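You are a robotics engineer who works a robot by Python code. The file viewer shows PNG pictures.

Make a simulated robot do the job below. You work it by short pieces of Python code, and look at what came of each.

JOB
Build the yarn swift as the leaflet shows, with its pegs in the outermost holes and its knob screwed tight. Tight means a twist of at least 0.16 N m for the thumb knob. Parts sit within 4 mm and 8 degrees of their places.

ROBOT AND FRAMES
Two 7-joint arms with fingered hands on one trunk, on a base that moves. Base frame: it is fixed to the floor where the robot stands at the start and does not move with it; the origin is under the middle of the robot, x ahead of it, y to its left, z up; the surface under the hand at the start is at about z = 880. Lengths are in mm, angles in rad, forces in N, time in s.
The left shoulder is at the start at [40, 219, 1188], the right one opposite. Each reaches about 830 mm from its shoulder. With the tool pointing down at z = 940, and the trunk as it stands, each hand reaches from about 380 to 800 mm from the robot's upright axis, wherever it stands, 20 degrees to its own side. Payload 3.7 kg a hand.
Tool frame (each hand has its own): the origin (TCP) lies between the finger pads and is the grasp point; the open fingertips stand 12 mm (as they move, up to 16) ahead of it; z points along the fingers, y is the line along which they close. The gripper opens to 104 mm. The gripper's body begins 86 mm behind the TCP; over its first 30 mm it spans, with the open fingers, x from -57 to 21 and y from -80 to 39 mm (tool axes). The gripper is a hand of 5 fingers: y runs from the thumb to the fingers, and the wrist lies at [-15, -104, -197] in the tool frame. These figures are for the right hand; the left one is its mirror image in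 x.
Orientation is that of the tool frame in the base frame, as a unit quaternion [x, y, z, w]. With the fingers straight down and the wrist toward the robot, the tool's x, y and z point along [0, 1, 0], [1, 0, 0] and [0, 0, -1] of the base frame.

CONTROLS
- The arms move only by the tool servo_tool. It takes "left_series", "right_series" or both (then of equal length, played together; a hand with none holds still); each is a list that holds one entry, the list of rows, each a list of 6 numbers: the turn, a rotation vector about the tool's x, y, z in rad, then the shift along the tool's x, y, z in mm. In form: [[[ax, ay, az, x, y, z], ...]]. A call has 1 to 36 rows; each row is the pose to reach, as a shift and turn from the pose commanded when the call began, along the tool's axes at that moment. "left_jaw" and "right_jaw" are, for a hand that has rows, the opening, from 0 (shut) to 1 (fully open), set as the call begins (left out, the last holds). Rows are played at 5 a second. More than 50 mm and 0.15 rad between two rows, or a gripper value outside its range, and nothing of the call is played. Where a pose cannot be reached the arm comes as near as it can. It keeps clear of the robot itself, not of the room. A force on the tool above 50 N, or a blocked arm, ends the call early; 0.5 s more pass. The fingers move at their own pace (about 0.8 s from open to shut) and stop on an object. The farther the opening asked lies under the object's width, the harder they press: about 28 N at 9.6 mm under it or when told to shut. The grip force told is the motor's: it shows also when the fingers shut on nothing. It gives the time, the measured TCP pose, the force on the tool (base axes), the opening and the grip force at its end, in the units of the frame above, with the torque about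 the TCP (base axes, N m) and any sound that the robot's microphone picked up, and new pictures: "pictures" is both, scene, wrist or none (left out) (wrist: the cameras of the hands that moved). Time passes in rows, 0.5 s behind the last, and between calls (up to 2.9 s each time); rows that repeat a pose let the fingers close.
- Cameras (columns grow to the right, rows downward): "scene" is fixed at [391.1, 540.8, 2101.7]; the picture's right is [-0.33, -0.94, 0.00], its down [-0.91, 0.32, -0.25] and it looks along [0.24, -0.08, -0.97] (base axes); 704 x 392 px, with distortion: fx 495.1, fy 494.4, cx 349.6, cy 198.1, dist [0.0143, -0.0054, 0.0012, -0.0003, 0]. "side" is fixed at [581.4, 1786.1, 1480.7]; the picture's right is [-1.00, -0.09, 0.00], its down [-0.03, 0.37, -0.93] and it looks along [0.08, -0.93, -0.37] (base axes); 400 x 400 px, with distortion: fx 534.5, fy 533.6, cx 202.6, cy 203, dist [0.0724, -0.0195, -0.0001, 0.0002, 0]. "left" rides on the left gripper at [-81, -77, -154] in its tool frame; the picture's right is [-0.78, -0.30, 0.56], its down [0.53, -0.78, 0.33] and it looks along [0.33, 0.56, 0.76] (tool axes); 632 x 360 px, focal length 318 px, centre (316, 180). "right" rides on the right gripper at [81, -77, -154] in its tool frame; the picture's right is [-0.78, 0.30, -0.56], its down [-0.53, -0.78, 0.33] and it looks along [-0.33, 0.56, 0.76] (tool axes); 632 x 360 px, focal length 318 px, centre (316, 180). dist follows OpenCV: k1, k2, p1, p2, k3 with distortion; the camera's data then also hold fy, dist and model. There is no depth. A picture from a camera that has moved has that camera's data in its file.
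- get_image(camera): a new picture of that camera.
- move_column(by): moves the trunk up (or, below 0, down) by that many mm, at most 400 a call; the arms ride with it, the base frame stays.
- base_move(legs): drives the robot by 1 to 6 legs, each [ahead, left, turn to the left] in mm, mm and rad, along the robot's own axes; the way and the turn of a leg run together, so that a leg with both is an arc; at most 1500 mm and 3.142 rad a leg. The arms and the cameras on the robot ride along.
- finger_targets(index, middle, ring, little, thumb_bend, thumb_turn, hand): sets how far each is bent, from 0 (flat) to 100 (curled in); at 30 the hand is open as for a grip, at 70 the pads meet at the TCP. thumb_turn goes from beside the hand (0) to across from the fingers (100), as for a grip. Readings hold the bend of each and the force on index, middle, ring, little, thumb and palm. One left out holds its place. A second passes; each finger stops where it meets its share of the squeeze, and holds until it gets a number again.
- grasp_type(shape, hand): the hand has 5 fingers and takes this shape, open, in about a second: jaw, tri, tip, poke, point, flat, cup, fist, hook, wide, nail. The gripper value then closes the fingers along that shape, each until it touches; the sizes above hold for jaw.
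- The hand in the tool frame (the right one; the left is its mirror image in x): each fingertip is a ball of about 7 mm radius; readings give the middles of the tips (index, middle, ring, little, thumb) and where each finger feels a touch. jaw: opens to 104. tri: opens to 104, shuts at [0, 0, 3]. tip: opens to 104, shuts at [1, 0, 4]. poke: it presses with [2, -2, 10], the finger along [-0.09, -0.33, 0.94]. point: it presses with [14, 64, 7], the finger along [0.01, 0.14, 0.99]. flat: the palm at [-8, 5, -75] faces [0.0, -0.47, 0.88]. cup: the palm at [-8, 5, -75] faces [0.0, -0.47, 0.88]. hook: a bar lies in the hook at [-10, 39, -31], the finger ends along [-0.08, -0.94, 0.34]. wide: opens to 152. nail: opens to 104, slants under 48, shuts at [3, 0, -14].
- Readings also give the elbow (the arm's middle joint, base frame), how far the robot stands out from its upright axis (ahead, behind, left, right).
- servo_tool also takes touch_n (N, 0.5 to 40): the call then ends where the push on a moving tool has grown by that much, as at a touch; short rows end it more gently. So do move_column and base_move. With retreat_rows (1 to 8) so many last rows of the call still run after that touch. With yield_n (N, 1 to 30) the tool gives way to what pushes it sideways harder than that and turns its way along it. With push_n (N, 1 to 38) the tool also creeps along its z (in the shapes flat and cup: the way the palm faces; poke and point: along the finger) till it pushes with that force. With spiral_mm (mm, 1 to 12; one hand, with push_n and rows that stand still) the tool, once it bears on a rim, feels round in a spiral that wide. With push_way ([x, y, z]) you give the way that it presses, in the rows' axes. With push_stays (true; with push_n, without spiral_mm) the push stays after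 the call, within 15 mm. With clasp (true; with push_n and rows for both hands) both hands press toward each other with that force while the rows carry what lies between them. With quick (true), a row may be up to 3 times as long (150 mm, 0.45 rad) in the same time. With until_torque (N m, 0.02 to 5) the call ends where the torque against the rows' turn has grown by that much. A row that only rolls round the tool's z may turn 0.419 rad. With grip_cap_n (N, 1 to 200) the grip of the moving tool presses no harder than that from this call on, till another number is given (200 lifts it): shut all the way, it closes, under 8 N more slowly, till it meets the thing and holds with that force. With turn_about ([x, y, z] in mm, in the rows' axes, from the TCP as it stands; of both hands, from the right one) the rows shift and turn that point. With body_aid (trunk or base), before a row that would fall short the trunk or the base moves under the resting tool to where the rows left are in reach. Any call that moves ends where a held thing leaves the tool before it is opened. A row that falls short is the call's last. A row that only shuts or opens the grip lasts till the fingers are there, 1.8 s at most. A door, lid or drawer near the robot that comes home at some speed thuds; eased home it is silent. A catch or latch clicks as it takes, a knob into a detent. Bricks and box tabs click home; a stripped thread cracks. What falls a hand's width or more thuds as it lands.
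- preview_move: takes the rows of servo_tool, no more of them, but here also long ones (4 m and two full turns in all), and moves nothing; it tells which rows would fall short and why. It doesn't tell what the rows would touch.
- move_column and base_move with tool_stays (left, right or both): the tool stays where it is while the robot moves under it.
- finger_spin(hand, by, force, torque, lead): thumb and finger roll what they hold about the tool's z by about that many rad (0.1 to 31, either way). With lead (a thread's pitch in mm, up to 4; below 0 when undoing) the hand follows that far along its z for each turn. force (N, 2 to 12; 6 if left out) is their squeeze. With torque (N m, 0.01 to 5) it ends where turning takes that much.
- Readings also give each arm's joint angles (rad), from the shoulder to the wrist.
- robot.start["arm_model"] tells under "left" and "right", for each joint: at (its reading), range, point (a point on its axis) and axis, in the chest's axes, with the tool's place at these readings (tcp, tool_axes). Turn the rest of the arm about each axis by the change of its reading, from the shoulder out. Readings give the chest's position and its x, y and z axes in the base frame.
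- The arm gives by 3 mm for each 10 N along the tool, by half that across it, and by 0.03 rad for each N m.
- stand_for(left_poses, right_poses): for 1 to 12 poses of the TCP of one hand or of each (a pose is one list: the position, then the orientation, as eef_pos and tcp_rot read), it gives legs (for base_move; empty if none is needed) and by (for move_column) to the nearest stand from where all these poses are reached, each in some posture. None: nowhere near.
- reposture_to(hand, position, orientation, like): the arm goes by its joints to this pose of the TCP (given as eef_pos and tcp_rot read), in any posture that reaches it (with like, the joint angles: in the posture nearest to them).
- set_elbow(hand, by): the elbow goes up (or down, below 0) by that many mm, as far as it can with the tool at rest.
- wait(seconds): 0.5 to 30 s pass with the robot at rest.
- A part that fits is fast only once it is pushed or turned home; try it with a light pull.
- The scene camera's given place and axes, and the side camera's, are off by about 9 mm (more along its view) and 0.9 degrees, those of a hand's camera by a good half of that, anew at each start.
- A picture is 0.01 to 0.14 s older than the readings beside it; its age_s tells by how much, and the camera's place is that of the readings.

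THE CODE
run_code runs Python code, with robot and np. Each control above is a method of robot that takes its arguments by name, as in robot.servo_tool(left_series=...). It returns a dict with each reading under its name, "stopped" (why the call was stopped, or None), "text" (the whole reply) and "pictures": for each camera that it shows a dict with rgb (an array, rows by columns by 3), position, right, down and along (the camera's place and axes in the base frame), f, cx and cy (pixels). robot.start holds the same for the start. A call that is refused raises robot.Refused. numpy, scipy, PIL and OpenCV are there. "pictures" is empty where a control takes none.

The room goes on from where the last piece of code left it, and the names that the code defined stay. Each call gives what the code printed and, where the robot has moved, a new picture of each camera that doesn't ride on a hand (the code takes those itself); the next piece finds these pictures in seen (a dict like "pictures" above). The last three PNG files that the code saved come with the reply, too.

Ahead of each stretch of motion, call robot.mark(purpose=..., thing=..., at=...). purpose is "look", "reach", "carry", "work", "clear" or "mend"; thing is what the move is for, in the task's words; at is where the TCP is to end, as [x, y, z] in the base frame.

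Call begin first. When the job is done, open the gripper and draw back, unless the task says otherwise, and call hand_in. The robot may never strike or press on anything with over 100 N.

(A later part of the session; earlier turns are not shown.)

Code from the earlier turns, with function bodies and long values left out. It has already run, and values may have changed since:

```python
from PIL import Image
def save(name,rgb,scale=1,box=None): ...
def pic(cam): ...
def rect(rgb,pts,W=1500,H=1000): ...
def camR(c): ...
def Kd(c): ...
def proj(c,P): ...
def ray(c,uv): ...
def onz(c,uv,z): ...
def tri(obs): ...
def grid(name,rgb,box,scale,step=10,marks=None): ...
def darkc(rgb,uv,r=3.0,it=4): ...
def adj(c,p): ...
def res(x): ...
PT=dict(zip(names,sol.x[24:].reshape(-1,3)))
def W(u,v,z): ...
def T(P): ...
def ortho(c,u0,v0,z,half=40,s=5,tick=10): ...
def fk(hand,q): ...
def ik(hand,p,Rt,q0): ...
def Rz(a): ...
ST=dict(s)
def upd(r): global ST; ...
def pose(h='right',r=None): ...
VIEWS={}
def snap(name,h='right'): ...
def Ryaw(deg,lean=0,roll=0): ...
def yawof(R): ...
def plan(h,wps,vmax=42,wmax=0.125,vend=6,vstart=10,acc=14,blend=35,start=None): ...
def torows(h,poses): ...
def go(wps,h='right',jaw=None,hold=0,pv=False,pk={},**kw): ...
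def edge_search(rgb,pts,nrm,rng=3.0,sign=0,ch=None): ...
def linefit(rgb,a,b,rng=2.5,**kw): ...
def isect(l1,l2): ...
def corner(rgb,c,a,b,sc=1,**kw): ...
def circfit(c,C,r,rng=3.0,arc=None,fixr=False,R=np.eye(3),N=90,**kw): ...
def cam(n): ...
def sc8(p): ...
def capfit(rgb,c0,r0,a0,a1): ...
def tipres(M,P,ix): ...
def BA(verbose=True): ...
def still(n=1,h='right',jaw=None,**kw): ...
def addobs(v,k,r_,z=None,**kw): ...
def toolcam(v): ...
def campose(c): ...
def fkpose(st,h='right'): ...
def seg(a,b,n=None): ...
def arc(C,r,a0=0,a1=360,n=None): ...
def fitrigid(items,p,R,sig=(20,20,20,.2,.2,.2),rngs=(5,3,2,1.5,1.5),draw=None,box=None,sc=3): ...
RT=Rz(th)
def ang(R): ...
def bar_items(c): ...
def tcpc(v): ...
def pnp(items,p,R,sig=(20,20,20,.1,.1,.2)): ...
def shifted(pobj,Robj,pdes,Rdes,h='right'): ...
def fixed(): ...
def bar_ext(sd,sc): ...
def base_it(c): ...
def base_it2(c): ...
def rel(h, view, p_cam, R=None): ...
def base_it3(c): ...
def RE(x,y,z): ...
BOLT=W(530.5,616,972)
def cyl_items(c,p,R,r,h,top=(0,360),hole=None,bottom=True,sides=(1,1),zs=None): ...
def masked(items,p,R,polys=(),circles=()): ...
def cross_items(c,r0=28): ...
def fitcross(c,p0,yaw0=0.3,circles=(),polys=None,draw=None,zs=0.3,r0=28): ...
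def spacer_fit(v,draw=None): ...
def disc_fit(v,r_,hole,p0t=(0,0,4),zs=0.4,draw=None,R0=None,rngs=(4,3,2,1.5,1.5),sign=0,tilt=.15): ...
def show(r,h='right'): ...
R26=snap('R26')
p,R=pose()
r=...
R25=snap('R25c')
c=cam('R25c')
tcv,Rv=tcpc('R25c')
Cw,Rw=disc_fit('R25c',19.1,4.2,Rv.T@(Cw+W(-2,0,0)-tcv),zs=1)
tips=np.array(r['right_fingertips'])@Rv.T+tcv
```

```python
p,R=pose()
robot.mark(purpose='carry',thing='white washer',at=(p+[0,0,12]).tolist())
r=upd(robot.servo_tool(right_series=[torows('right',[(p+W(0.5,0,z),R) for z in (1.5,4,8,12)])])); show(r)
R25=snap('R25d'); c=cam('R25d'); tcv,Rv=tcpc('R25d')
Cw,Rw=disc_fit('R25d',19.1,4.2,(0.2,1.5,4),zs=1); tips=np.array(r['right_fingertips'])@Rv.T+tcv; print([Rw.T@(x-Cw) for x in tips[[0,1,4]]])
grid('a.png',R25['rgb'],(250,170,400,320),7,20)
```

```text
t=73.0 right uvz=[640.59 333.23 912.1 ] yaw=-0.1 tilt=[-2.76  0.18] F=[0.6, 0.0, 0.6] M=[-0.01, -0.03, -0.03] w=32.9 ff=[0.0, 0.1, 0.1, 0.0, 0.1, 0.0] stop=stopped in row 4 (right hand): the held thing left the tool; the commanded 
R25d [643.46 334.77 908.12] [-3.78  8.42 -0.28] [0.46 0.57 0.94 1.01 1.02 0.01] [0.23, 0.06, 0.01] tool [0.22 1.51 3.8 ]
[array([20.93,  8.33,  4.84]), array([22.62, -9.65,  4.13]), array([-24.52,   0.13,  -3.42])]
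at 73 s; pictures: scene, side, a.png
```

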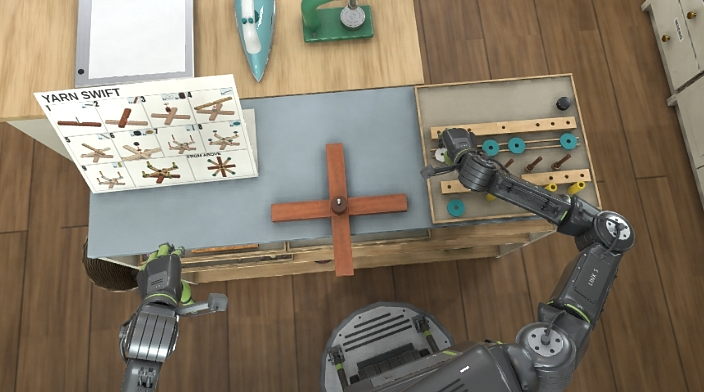

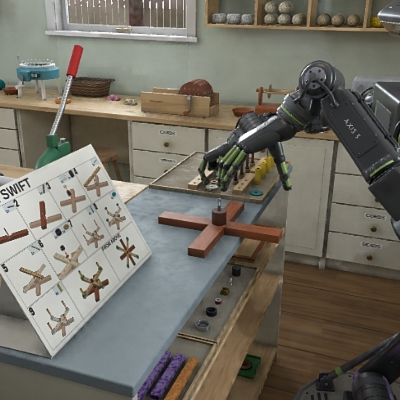

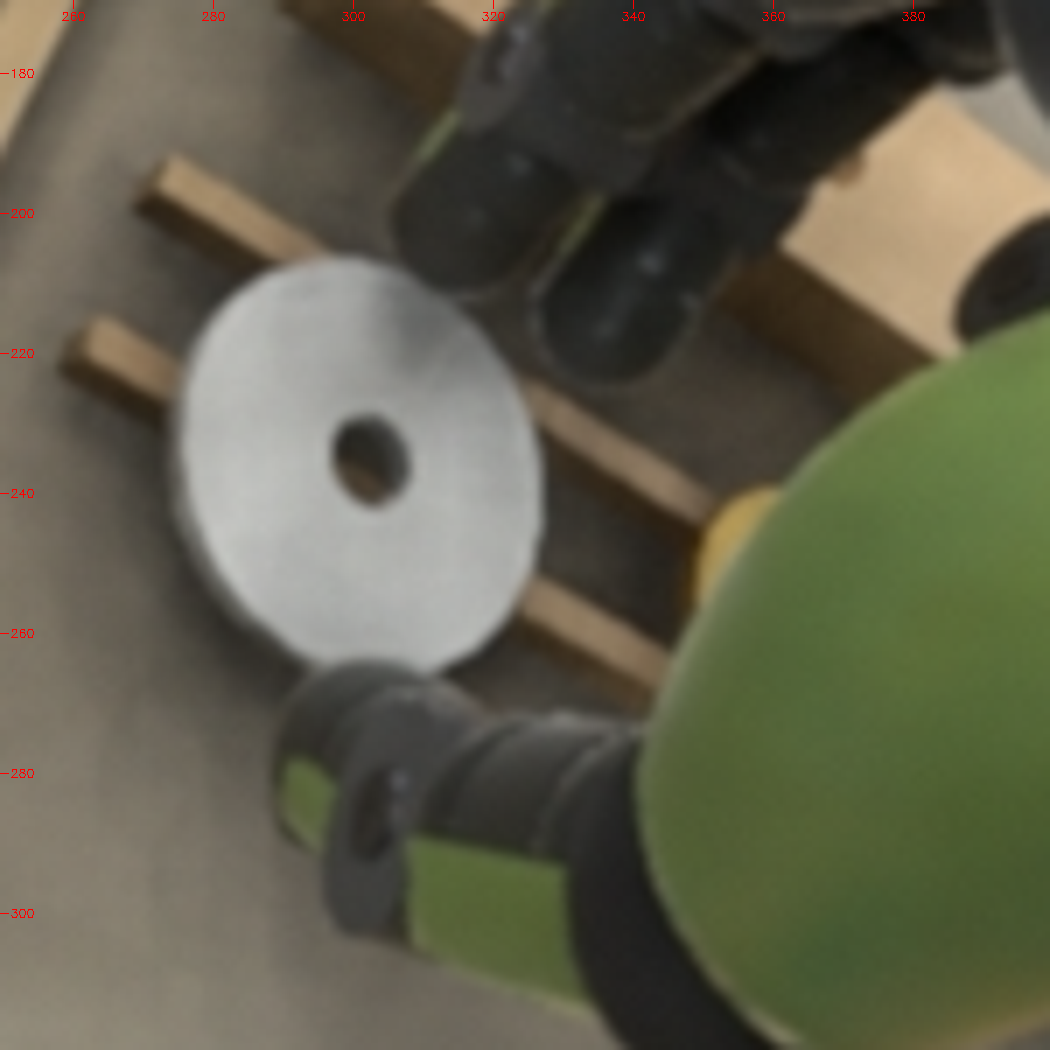

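```python
c=cam('R25d'); tcv,Rv=tcpc('R25d')
Cw=circfit(c,onz(c,(302.5,235),898.4),4.1,rng=3,sign=1)[0]; tips=np.array(ST['right_fingertips'])@Rv.T+tcv
print(T(Cw),[T(x)-T(Cw) for x in tips[[0,1,4]]])
f=(tips[0]+tips[1])/2; tf_=T(f); tw=T(Cw); p,R=pose()
d0=W(tw[0]+25-tf_[0],tw[1]-tf_[1],902.9-tf_[2]); d1=W(643.5-tf_[0],tw[1]-tf_[1],902.9-tf_[2])
print(T(d0),T(d1))
robot.mark(purpose='mend',thing='white washer',at=(p+d1).tolist())
r=go([(p+d0+[0,0,3],None),(p+d0,None),(p+d1,None),(p+d1+W(-4,0,22),None)],pk=dict(vmax=6,vend=5,vstart=3,blend=2),touch_n=5)
R27=snap('R27'); grid('a.png',R27['rgb'],(180,130,420,350),5,20)
```

```text
[645.28 337.29 898.4 ] [array([19.55,  6.01, 10.89]), array([ 21.2 , -12.  ,  11.11]), array([-26.58,  -2.5 ,   9.93])]
[ 4.62  2.99 -6.5 ] [-22.16   2.99  -6.5 ]
t=76.4 right uvz=[615.55 335.95 925.9 ] yaw=0.0 tilt=[-2.75  0.18] F=[-0.1, -0.1, -0.3] M=[0.0, -0.02, 0.0] w=32.2 ff=[0.0, 0.0, 0.1, 0.1, 0.0, 0.1] stop=
at 76 s; pictures: scene, side, a.png
```

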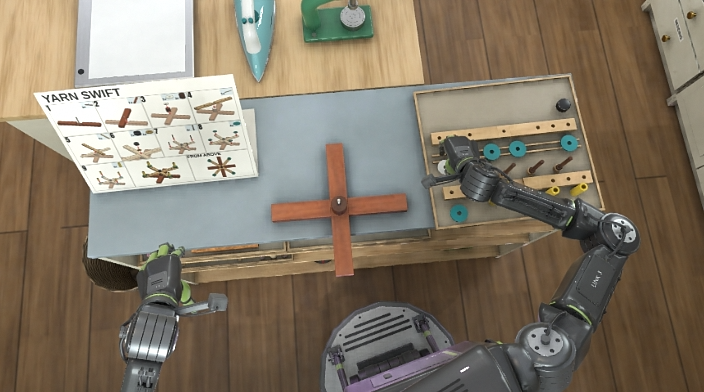

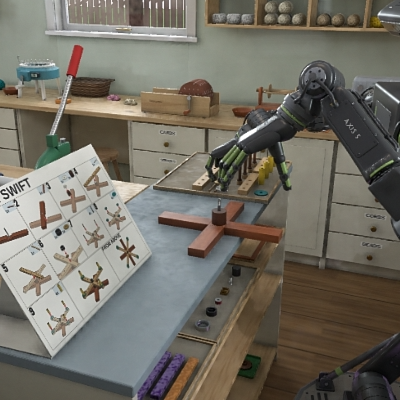

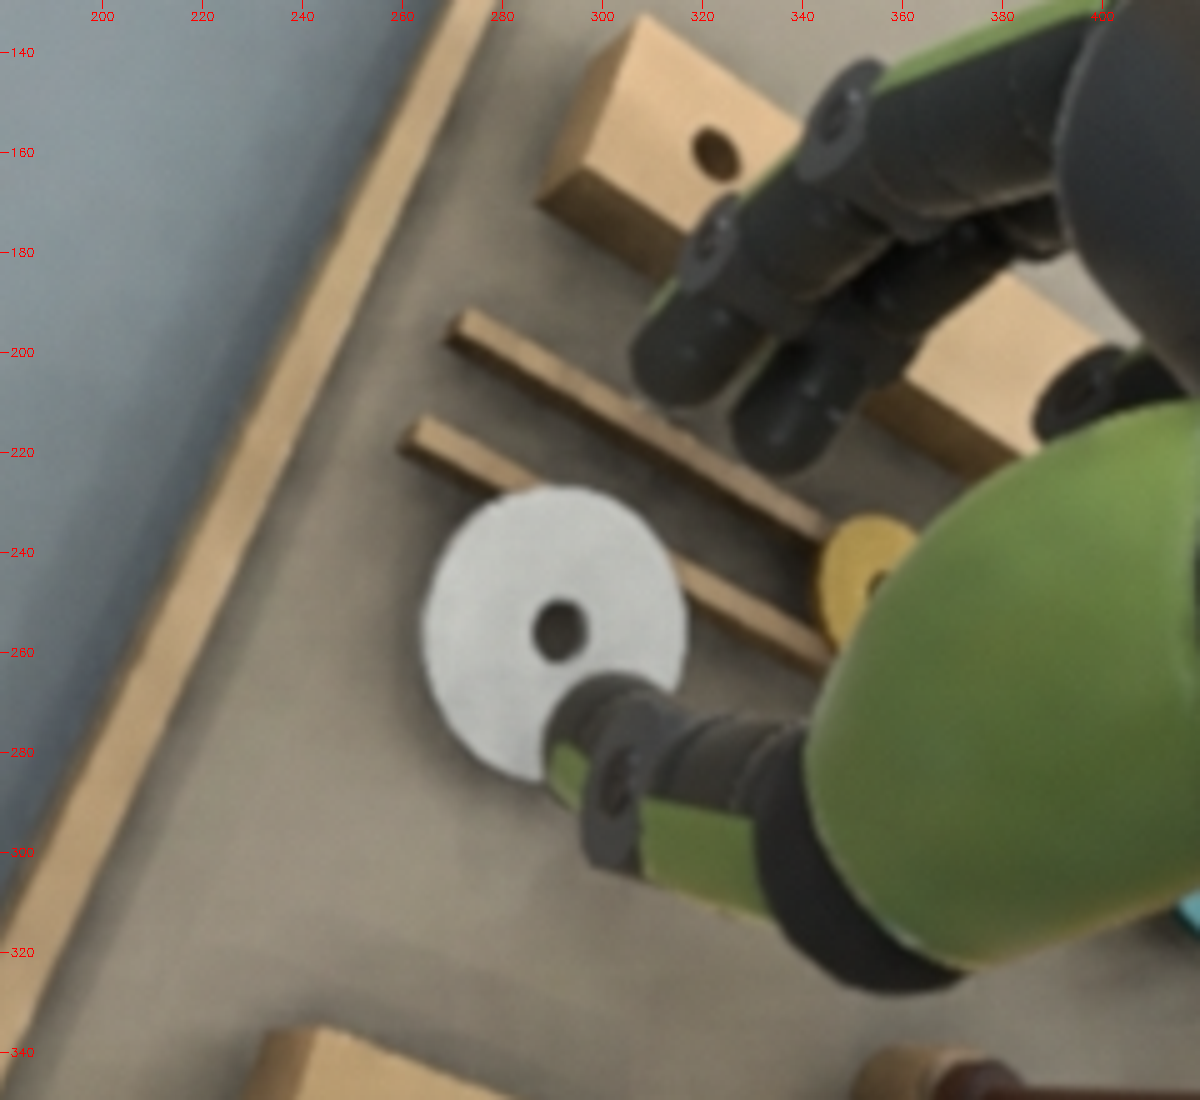

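```python
sd,sc=fixed()
Image.fromarray(np.hstack([ortho(cam('SC'),660,170,900,half=(230,250),s=1.5,tick=50),ortho(sc,660,170,900,half=(230,250),s=1.5,tick=50)])).save('a.png')
c=cam('R27'); tcv,Rv=tcpc('R27')
p0=onz(c,(291.5,255.5),894.5); R0w=RE(0,-12,0)
d=R0w.T@(c['position']-p0); a=np.degrees(np.arctan2(d[1],d[0]))
its=masked([(c,arc((0,0,0),19.1,n=90)),(c,arc((0,0,0),4.1,n=30))],p0,R0w,circles=[(302,278,19)])
Cw,Rw,sdv,er=fitrigid(its,p0,R0w,sig=(5,5,1.5,.1,.3,1e-4),rngs=(3,2,1.5,1.5),draw='b.png',box=(240,200,340,300),sc=8); print(T(Cw),ang(Rw),sdv,er)
B0n=circfit(c,onz(c,(322.5,160),904.5),4.7,sign=1)[0]; print('B0',T(B0n),T(PT['B0']))
for uv in [(270,192.5),(275,195),(262,214),(267,216.5),(343,261),(345,237)]: print('rail',T(onz(c,uv,895.4)))
print('rim',T(onz(c,(275,135),893.4)),T(onz(c,(192,320),893.4)))
```

```text
[611.78 334.42 895.18] [ -0.61 -11.37   0.12] [0.28 0.43 0.83 0.76 1.06 0.01] [0.0, -0.12]
B0 [688.42 340.29 904.5 ] [702.96 340.81 904.49]
rail [644.21 365.75 895.4 ]
rail [644.64 361.75 895.4 ]
rail [626.95 364.71 895.4 ]
rail [627.24 360.88 895.4 ]
rail [627.57 294.04 895.4 ]
rail [645.97 297.41 895.4 ]
rim [691.37 380.24 893.4 ] [554.86 375.23 893.4 ]
at 76 s; pictures: a.png, b.png
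```

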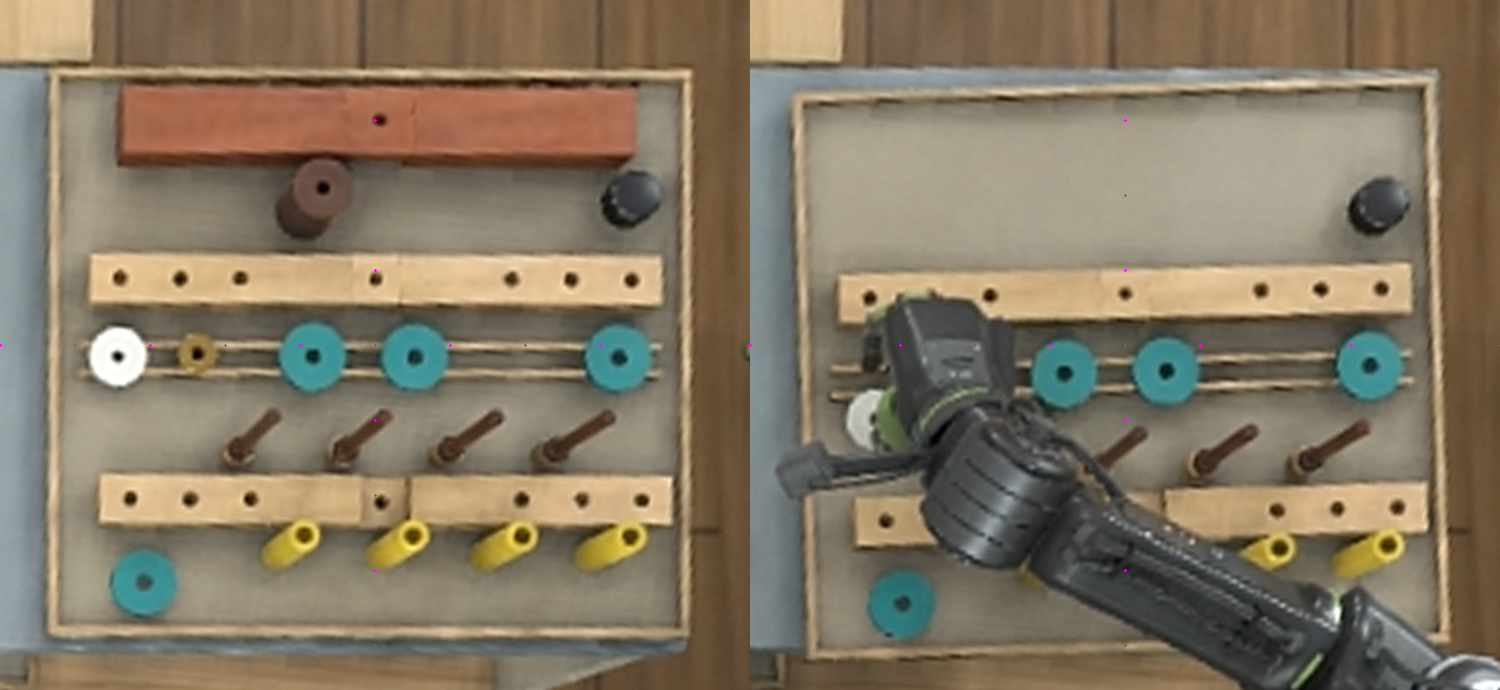

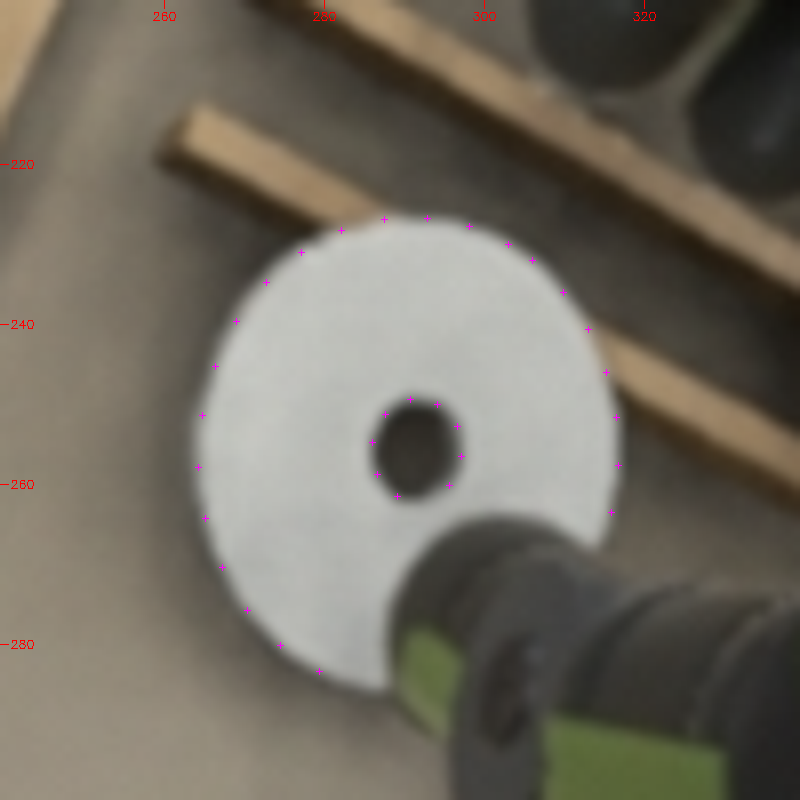

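```python
goal=rel('right','R27',Cw.copy()); goal[2]=925
robot.mark(purpose='reach',thing='white washer',at=[goal[0],goal[1],899])
r=go([(goal,Ryaw(92))],jaw=0.46,pk=dict(vmax=42,wmax=0.145,vend=14,vstart=20))
r=upd(robot.grasp_type(shape='nail',hand='right')); show(r); print(r['right_fingertips'],r['right_bend'])
R28=snap('R28')
r=go([(goal-[0,0,12],None)],jaw=0.46,hold=2,pk=dict(vmax=6,vend=4,vstart=4)); print(r['right_fingertips'],r['right_bend'])
R29=snap('R29')
Image.fromarray(np.hstack([R28['rgb'][130:360,230:420],R29['rgb'][130:360,230:420]])).resize((1520,920),Image.BICUBIC).save('a.png')
grid('b.png',pic('side')['rgb'],(170,130,280,220),10,10)
```

```text
t=79.3 right uvz=[612.01 333.61 926.1 ] yaw=92.1 tilt=[-0.11  0.01] F=[-0.4, -0.4, 0.5] M=[0.0, 0.0, 0.0] w=46.3 ff=[0.0, 0.0, 0.0, 0.1, 0.0, 0.1] stop=
t=80.2 right uvz=[611.97 333.39 926.1 ] yaw=92.1 tilt=[ 0.11 -0.01] F=[-0.3, -0.2, -0.4] M=[-0.01, 0.0, 0.01] w=92.7 ff=[0.0, 0.0, 0.0, 0.1, 0.0, 0.0] stop=
[[1.4, 56.5, 2.9], [-8.6, -4.5, -45.2], [-25.5, -6.8, -54.2], [-36.7, -7.7, -62.2], [0.2, -60.2, 1.9]] [32.0, 92.0, 95.0, 96.0, 33.0, 97.0]
t=81.8 right uvz=[609.71 332.92 911.3 ] yaw=92.1 tilt=[ 0.11 -0.01] F=[-0.25, -0.09, 0.02] M=[0.01, -0.03, 0.03] w=48.4 ff=[0.0, 0.0, 0.1, 0.1, 0.1, 0.0] stop=
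[[0.8, 31.0, -14.2], [-9.3, -4.0, -46.6], [-25.5, -6.8, -54.2], [-36.0, -7.9, -61.0], [-0.1, -32.1, -13.9]] [60.0, 93.0, 95.0, 96.0, 38.0, 100.0]
at 82 s; pictures: scene, side, a.png, b.png
```

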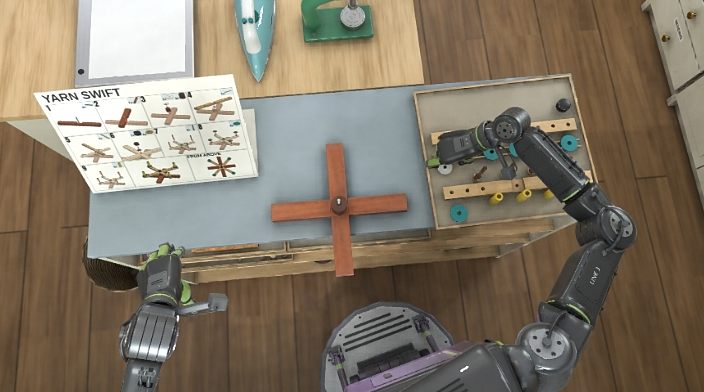

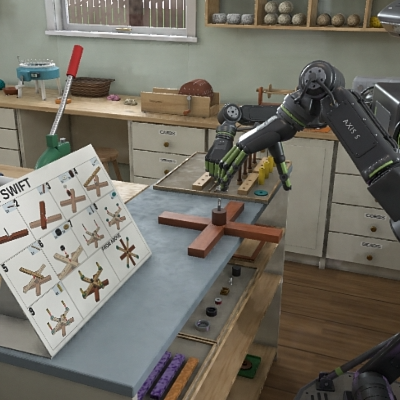

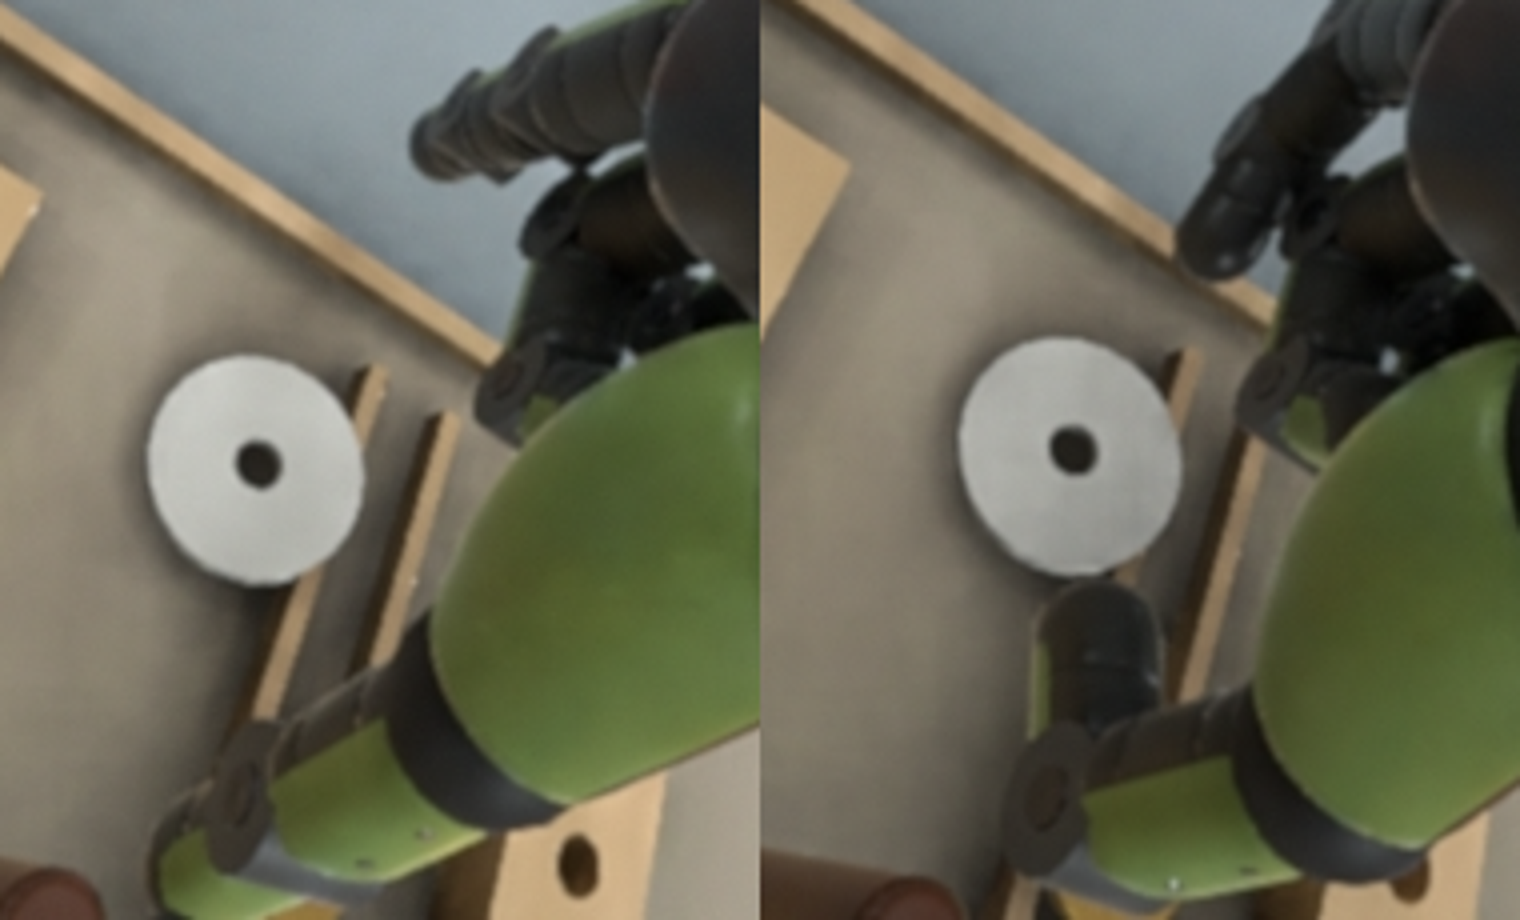

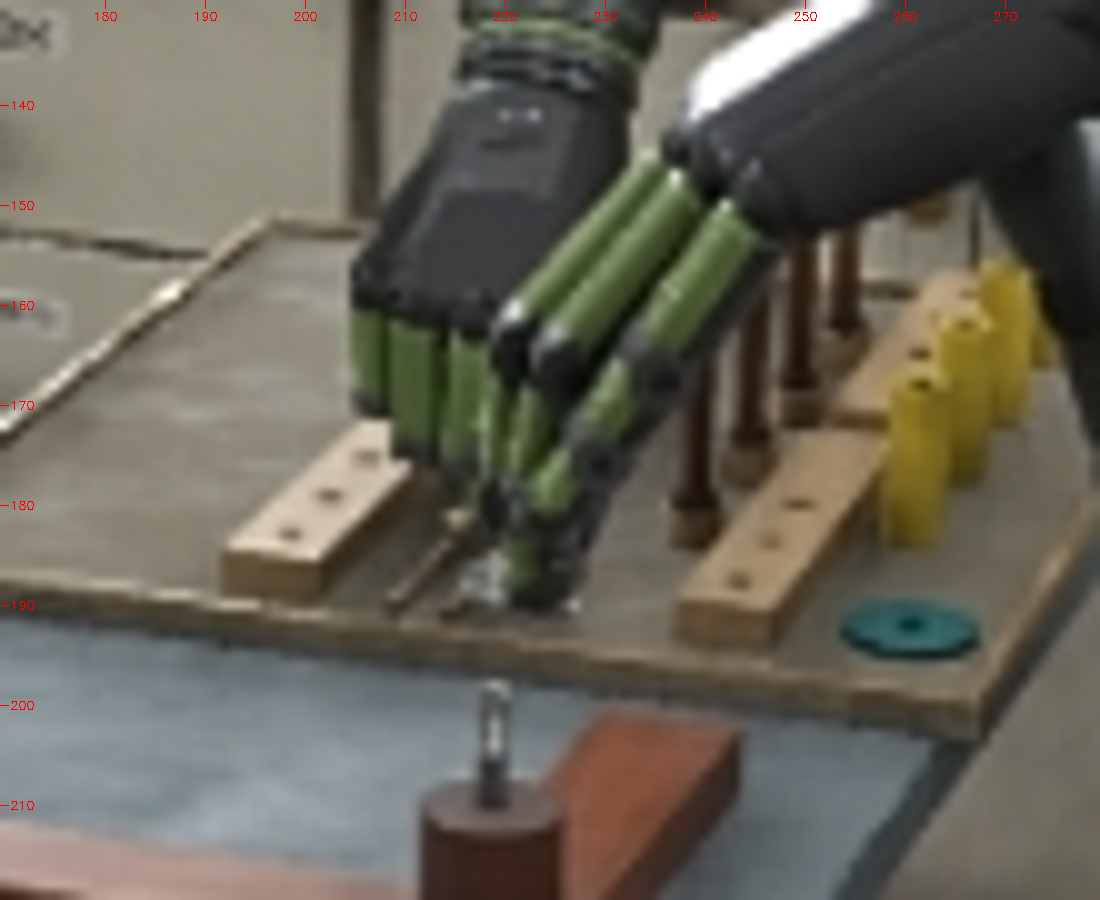

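```python
def wfit(v,p0,R0w,r_=19.1,hole=4.1,circles=(),zs=1.0,draw=None,ts=0.15,rngs=(4,3,2,1.5,1.5),box=(250,170,400,320)):
    c=cam(v); tcv,Rv=tcpc(v)
    tips=np.array(VIEWS[v]['st']['right_fingertips'])@Rv.T+tcv; q=proj(c,tips)
    cs=list(circles)+[(q[0,0],q[0,1],13),(q[4,0],q[4,1],17)]+([(q[1,0],q[1,1],13)] if VIEWS[v]['st']['right_shape'] in('tri','jaw') else [])
    d=R0w.T@(c['position']-p0); a=np.degrees(np.arctan2(d[1],d[0]))
    its=masked([(c,arc((0,0,0),r_,n=100)),(c,arc((0,0,0),hole,a-110,a+110,n=24))],p0,R0w,circles=cs)
    Cw,Rw,sdv,er=fitrigid(its,p0,R0w,sig=(5,5,zs,ts,ts,1e-4),rngs=rngs,draw=draw,box=box,sc=7)
    print(v,T(Cw),ang(Rw),sdv[:5],er,'tool',Rv.T@(Cw-tcv),'tips',[Rw.T@(x-Cw) for x in tips[[0,1,4] if VIEWS[v]['st']['right_shape']=='tri' else [0,4]]]); return Cw,Rw
c=cam('R29'); Cw,Rw=wfit('R29',onz(c,(308.3,242.3),895.2),RE(0,-11.4,0),zs=0.3,ts=0.02)
tcv,Rv=tcpc('R29'); p,R=pose()
mid=tcv+Rv@np.array([0.4,-0.5,-14]); tgt=Cw+Rw@[0,0,-1.5]; dlt=tgt-mid+W(0,-0.7,0); dlt[2]=899.5-mid[2]; print(T(dlt))
r=go([(p+dlt*[1,1,0.5],None),(p+dlt,None)],jaw=0.43,touch_n=2,pk=dict(vmax=5,vend=3,vstart=4,blend=3))
R30=snap('R30'); Cw,Rw=wfit('R30',Cw,Rw,zs=0.3,ts=0.02,draw='a.png'); print(r['right_fingertips'])
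```

```text
R29 [614.29 335.94 895.1 ] [  0.6  -11.62  -0.12] [0.15 0.11 0.26 0.53 0.49] [-0.03, -0.16] tool [-3.85  2.02 16.37] tips [array([ 0.48, 29.1 , 30.8 ]), array([  3.62, -33.93,  30.5 ])]
[  4.52   1.99 -25.96]
t=83.3 right uvz=[614.65 336.65 886.1 ] yaw=92.1 tilt=[ 0.11 -0.01] F=[0.6, -0.2, 0.2] M=[0.02, 0.01, -0.03] w=43.9 ff=[0.0, 0.0, 0.0, 0.0, 0.0, 0.1] stop=
R30 [614.31 336.45 895.32] [  0.95 -11.94  -0.19] [0.16 0.11 0.24 0.44 0.46] [0.05, -0.05] tool [ 0.78 -0.4  -8.  ] tips [array([-0.48, 30.76,  5.38]), array([  1.84, -29.59,   6.27])]
[[1.3, 30.3, -13.7], [-9.3, -4.0, -46.6], [-25.5, -6.8, -54.2], [-36.5, -7.7, -61.8], [1.3, -30.1, -14.0]]
at 83 s; pictures: scene, side, a.png
```

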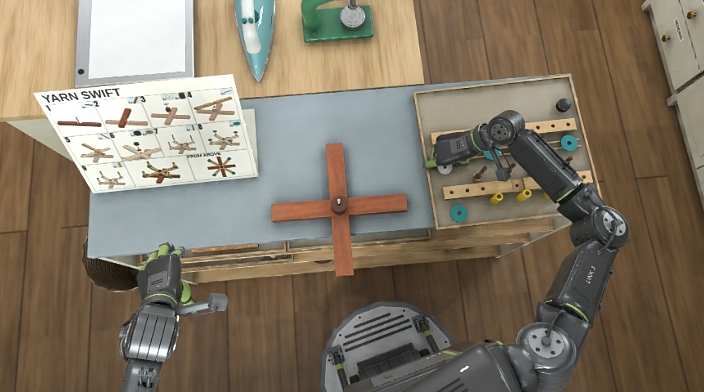

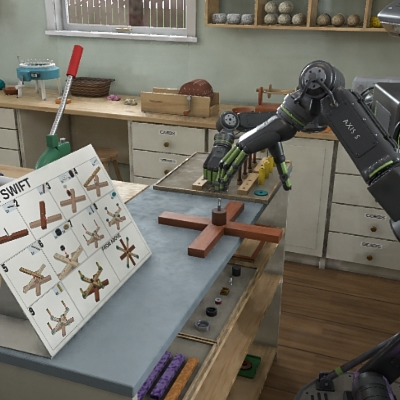

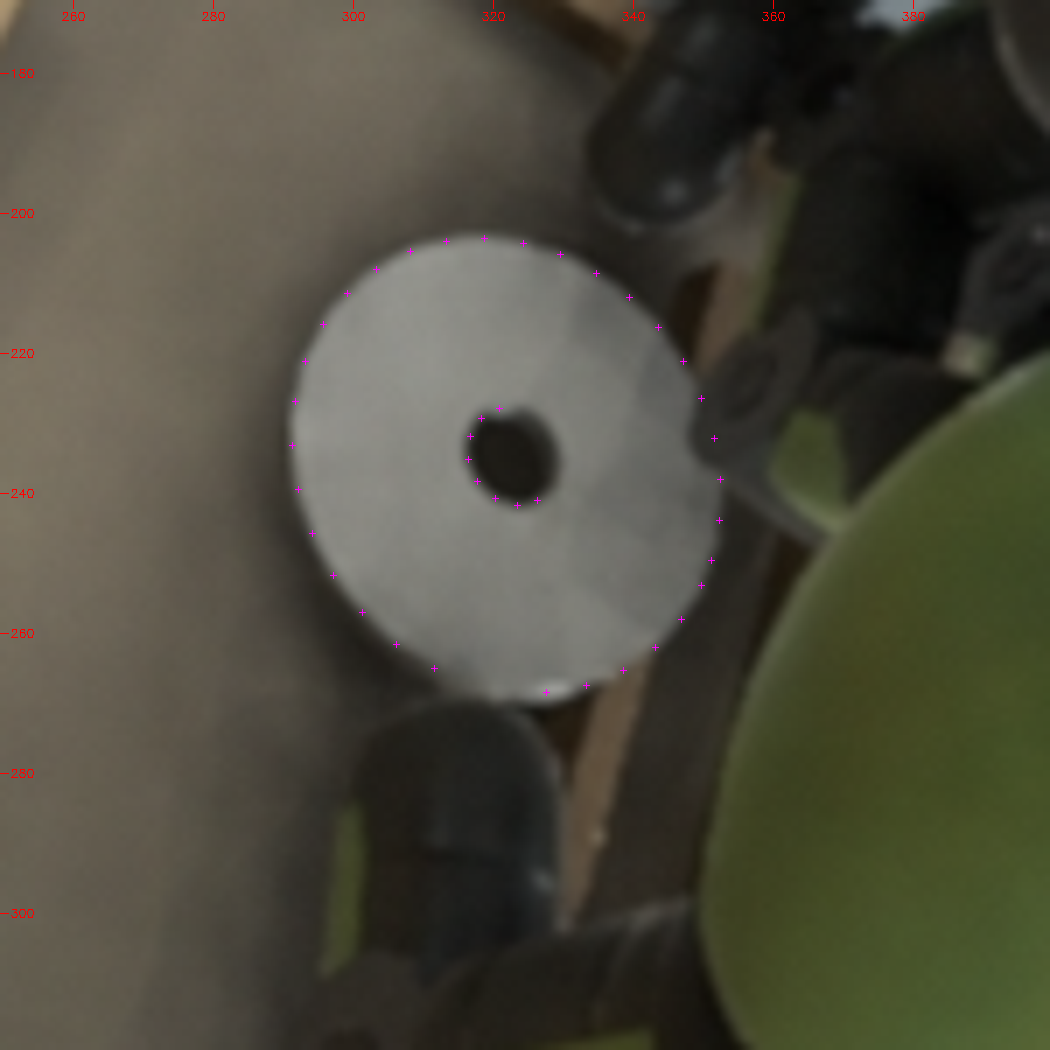

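```python
r=upd(robot.servo_tool(right_series=[[[0,0,0,0,0,2],[0,0,0,0,0,3.5]]+[[0,0,0,0,0,4]]*3],push_n=3)); show(r); print(r['right_fingertips'])
R31=snap('R31'); Cw,Rw=wfit('R31',Cw,Rw,zs=0.3,ts=0.02,draw='a.png')
```

```text
t=84.5 right uvz=[615.3  336.51 881.8 ] yaw=92.0 tilt=[-0.24 -0.09] F=[-0.41, -0.28, 4.02] M=[0.06, 0.01, -0.03] w=45.0 ff=[2.8, 0.1, 0.1, 0.1, 1.0, 0.0] stop=
    right_touch: [[1.0, 38.8, -10.6], -, -, -, [-3.1, -25.1, -7.2]]
[[1.2, 29.1, -13.7], [-9.3, -4.0, -46.6], [-25.5, -6.8, -54.2], [-36.5, -7.7, -61.8], [1.0, -29.9, -15.2]]
R31 [612.77 335.4  895.19] [  0.71 -11.42  -0.14] [0.16 0.11 0.24 0.41 0.47] [-0.03, -0.04] tool [  1.87  -0.74 -13.54] tips [array([-0.39, 29.85, -0.04]), array([  2.23, -29.09,   1.52])]
at 85 s; pictures: scene, side, a.png
```

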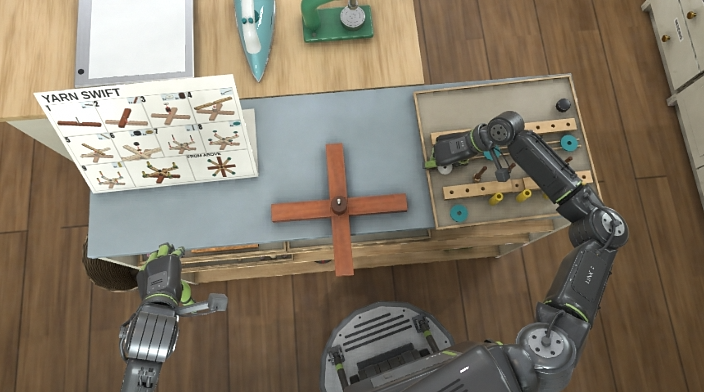

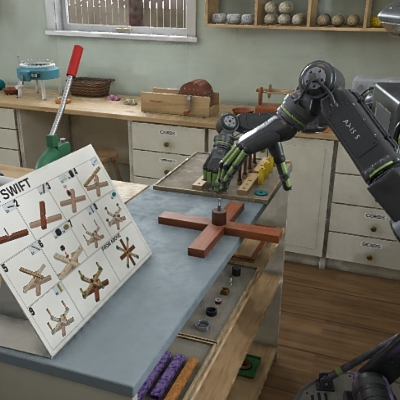

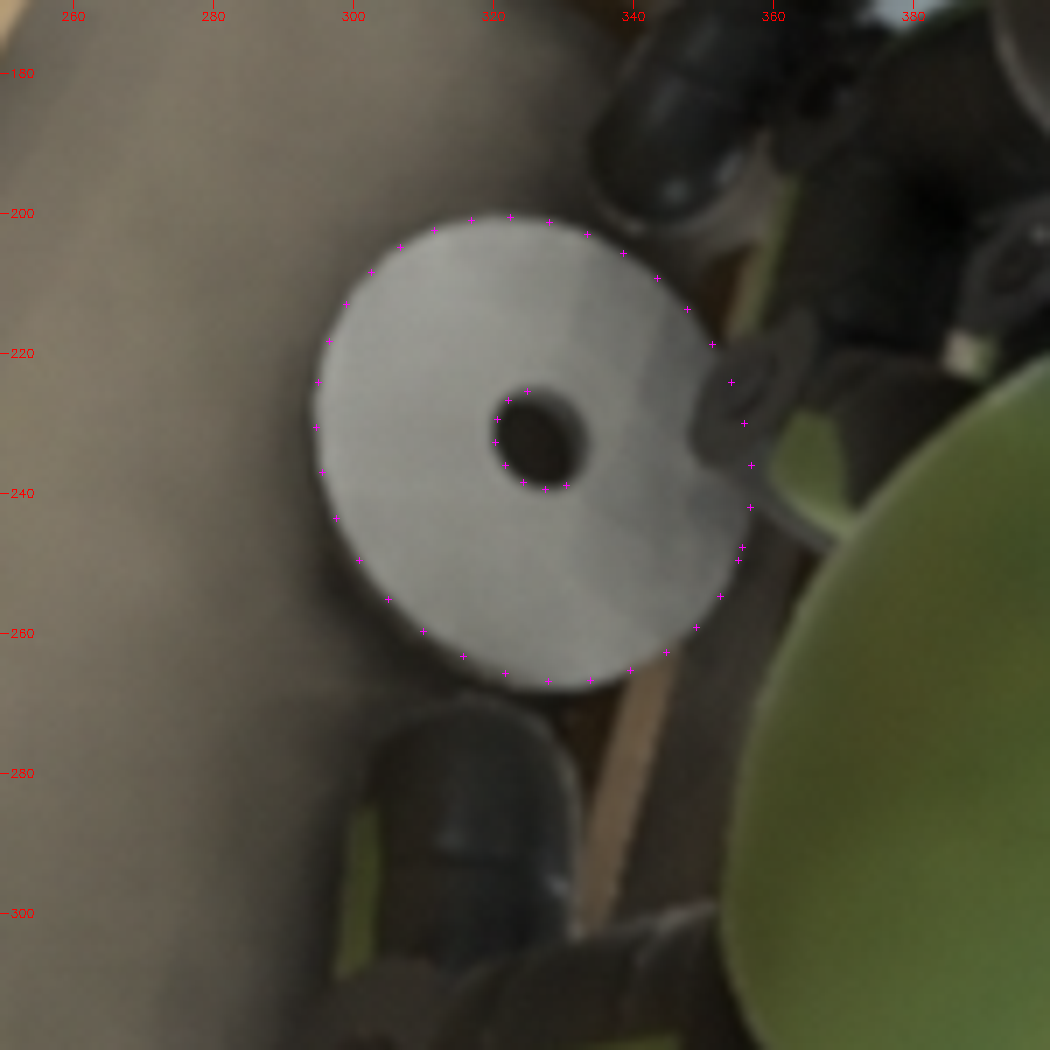

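```python
r=upd(robot.servo_tool(right_series=[[[0.]*6]*5],right_jaw=0.0,grip_cap_n=5,push_n=3)); show(r); print(r['right_fingertips'])
R32=snap('R32'); Cw,Rw=wfit('R32',Cw,Rw,zs=1,ts=0.1)
grid('a.png',R32['rgb'],(270,170,380,310),7,20)
```

```text
t=86.0 right uvz=[614.82 336.38 882.  ] yaw=92.0 tilt=[-0.24 -0.09] F=[0.37, 0.15, 3.07] M=[0.07, -0.03, -0.02] w=32.7 ff=[5.7, 0.0, 0.1, 0.0, 4.3, 0.0] stop=
    right_touch: [[3.0, 17.5, -13.6], -, -, -, [2.9, -19.3, -12.2]]
[[1.9, 22.1, -14.0], [-8.9, -3.1, -52.7], [-25.8, -6.8, -60.7], [-36.0, -8.6, -65.5], [1.8, -25.5, -15.8]]
R32 [610.62 335.13 894.56] [  3.26 -11.28  -0.64] [0.24 0.16 0.38 0.68 0.57] [0.01, -0.02] tool [  3.64  -0.81 -12.72] tips [array([ 0.93, 22.99, -0.14]), array([  3.51, -24.41,   3.8 ])]
at 86 s; pictures: scene, side, a.png
```

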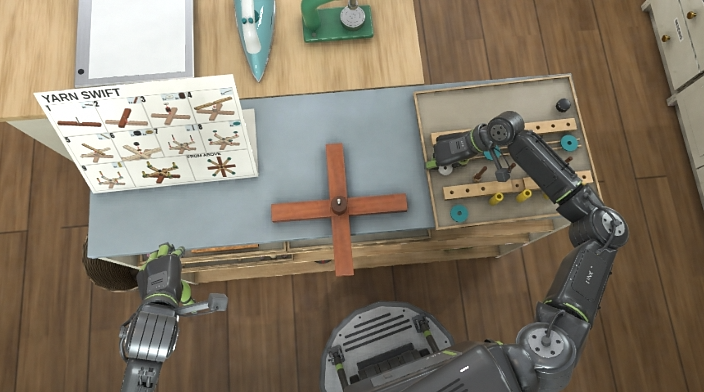

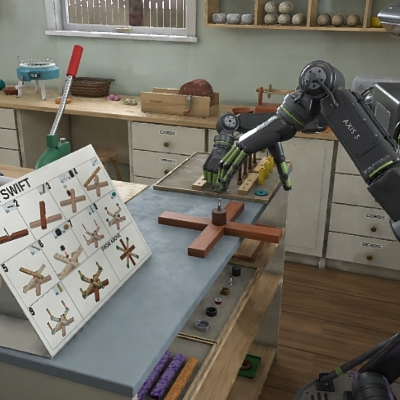

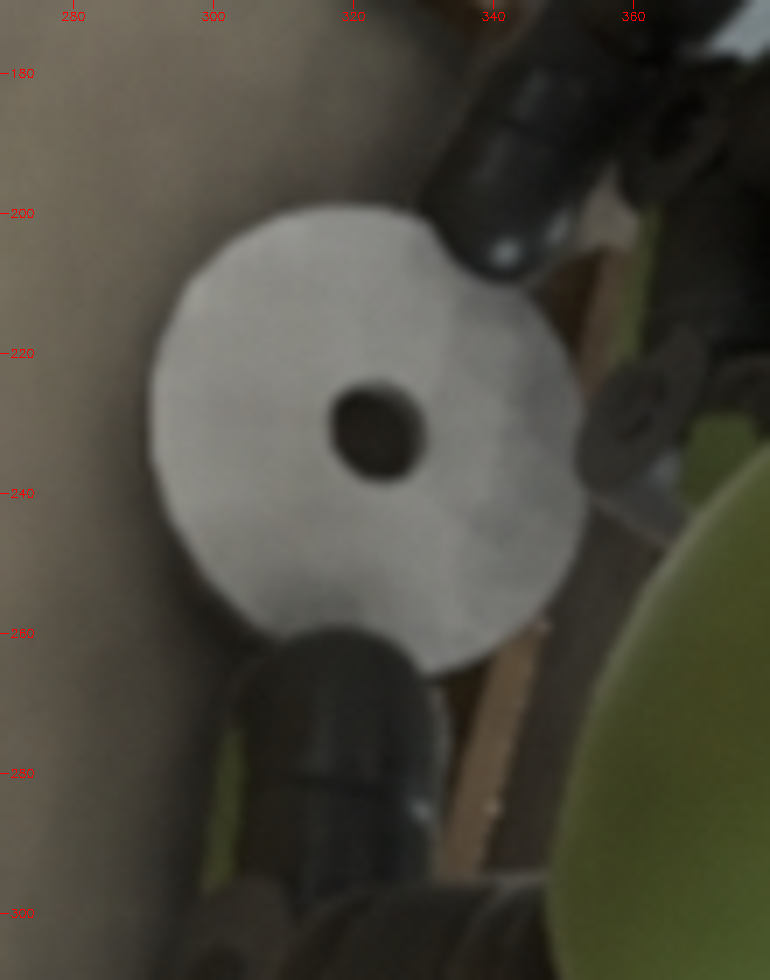

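```python
robot.mark(purpose='carry',thing='white washer',at=(BOLT+[0,0,0]).tolist())
r=upd(robot.servo_tool(right_series=[[[0,0,0,0,0,-z] for z in (3,9,17,25)]])); show(r); print(r['right_fingertips'])
R33=snap('R33'); tcv,Rv=tcpc('R33'); Cw,Rw=wfit('R33',tcv+Rv@np.array([3.6,-0.8,-12]),Rw,zs=1.5,ts=0.15,rngs=(6,4,3,2,1.5))
grid('a.png',R33['rgb'],(250,150,400,320),6,20)
```

```text
t=87.2 right uvz=[615.16 334.61 905.1 ] yaw=92.1 tilt=[0. 0.] F=[-0.1, 0.2, -0.5] M=[0.0, -0.01, 0.03] w=31.7 ff=[3.0, 0.0, 0.1, 0.0, 3.5, 0.0] stop=
    right_touch: [[3.4, 18.2, -13.2], -, -, -, [3.4, -18.8, -11.1]]
[[1.8, 22.7, -13.9], [-8.9, -3.7, -53.8], [-24.9, -6.7, -60.5], [-36.3, -7.1, -66.8], [1.8, -23.7, -14.7]]
R33 [610.83 335.79 917.04] [ 1.99 -6.55 -0.45] [0.28 0.19 0.44 0.73 0.62] [-0.01, 0.07] tool [  3.75  -0.44 -11.52] tips [array([ 1.2 , 23.27,  1.39]), array([  3.3 , -23.03,   3.7 ])]
at 87 s; pictures: scene, side, a.png
```

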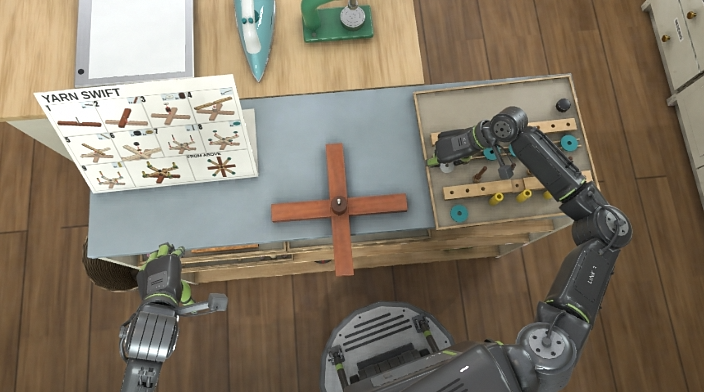

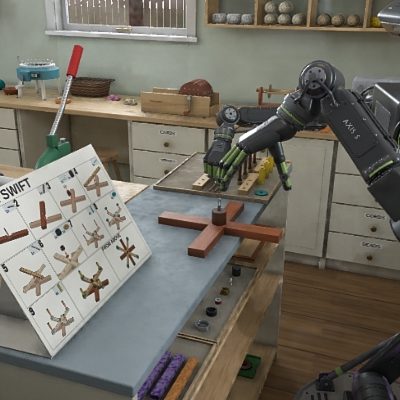

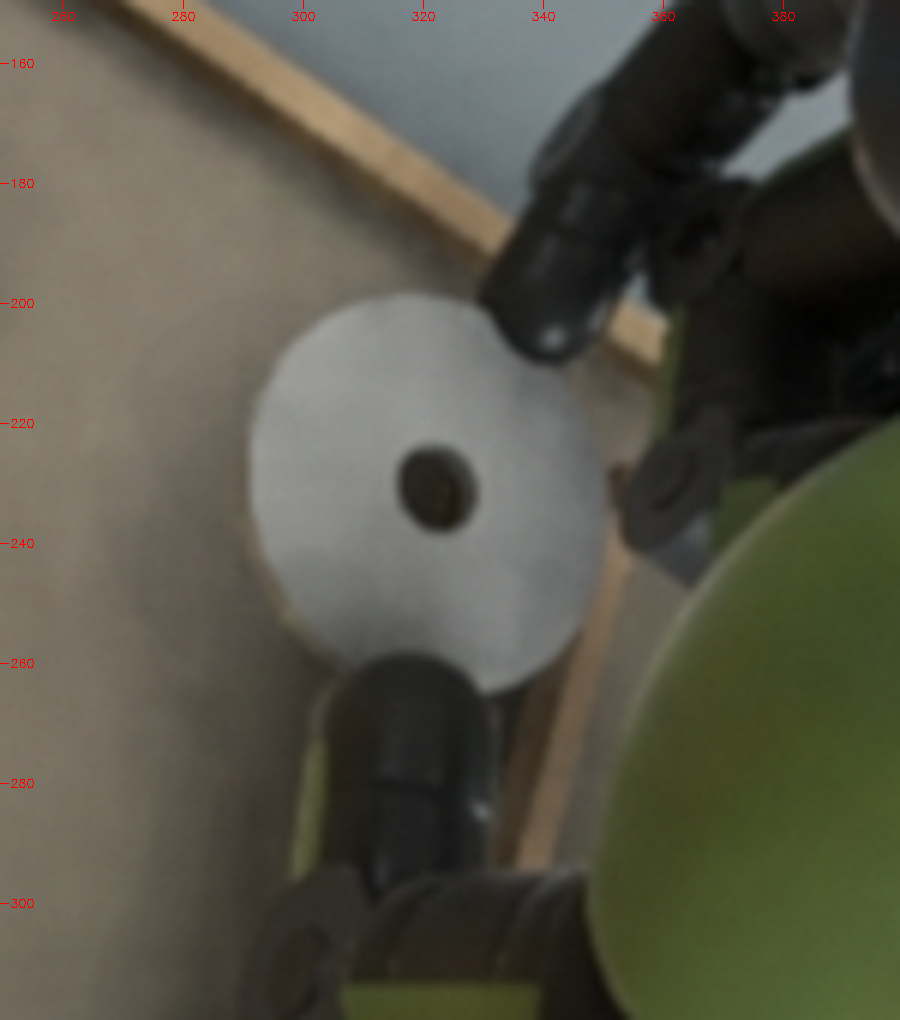

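```python
def carry_to(v,Cobj,Robj,pdes,Rdes):
    # object measured in the hand picture v (at the present pose) -> pose for the TCP reading
    return shifted(Cobj,Robj,pdes,Rdes)
Rdes=RE(0,0,-12)
Rw0=Rw@Rz(-np.radians(ang(Rw)[2]))
g1=shifted(Cw,Rw0,W(530.3,615.2,984),Rdes); p,R=pose()
r=go([(p+W(-5,25,75),None),(g1[0]+W(10,-40,12),g1[1]),g1],pk=dict(vstart=8,vmax=36,blend=40))
R34=snap('R34'); tcv,Rv=tcpc('R34'); Cw,Rw=wfit('R34',tcv+Rv@np.array([3.75,-0.4,-11.5]),RT,zs=0.7,ts=0.15,rngs=(5,4,3,2,1.5),draw='a.png',box=(230,150,400,320))
pc,Rcx=fitcross(cam('R34'),W(530.5,615,902),-0.4,circles=[(322,230,40),(283,250,38),(320,290,25)],draw='b.png',r0=45)
```

```text
t=90.1 right uvz=[531.05 615.04 972.7 ] yaw=80.0 tilt=[1.76 6.54] F=[-0.7, 0.5, -0.2] M=[-0.03, -0.04, 0.02] w=31.7 ff=[2.9, 0.1, 0.0, 0.1, 3.5, 0.0] stop=
    right_touch: [[2.7, 17.6, -13.0], -, -, -, [5.1, -19.4, -9.8]]
R34 [528.36 617.83 985.4 ] [ 5.75 -6.41 -0.32] [0.23 0.13 0.42 1.15 0.93] [0.02, -0.14] tool [  3.9   -0.51 -11.36] tips [array([ 6.39, 22.51, -1.39]), array([ -1.02, -22.67,   6.23])]
cross [530.68 615.01 901.76] [ 0.01  0.   -0.4 ] [0.06 0.07 0.13] [-0.68, 0.24, -0.35, None, -0.3, 1.23, -0.09, 0.32, 0.3]
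at 90 s; pictures: scene, side, a.png, b.png
```

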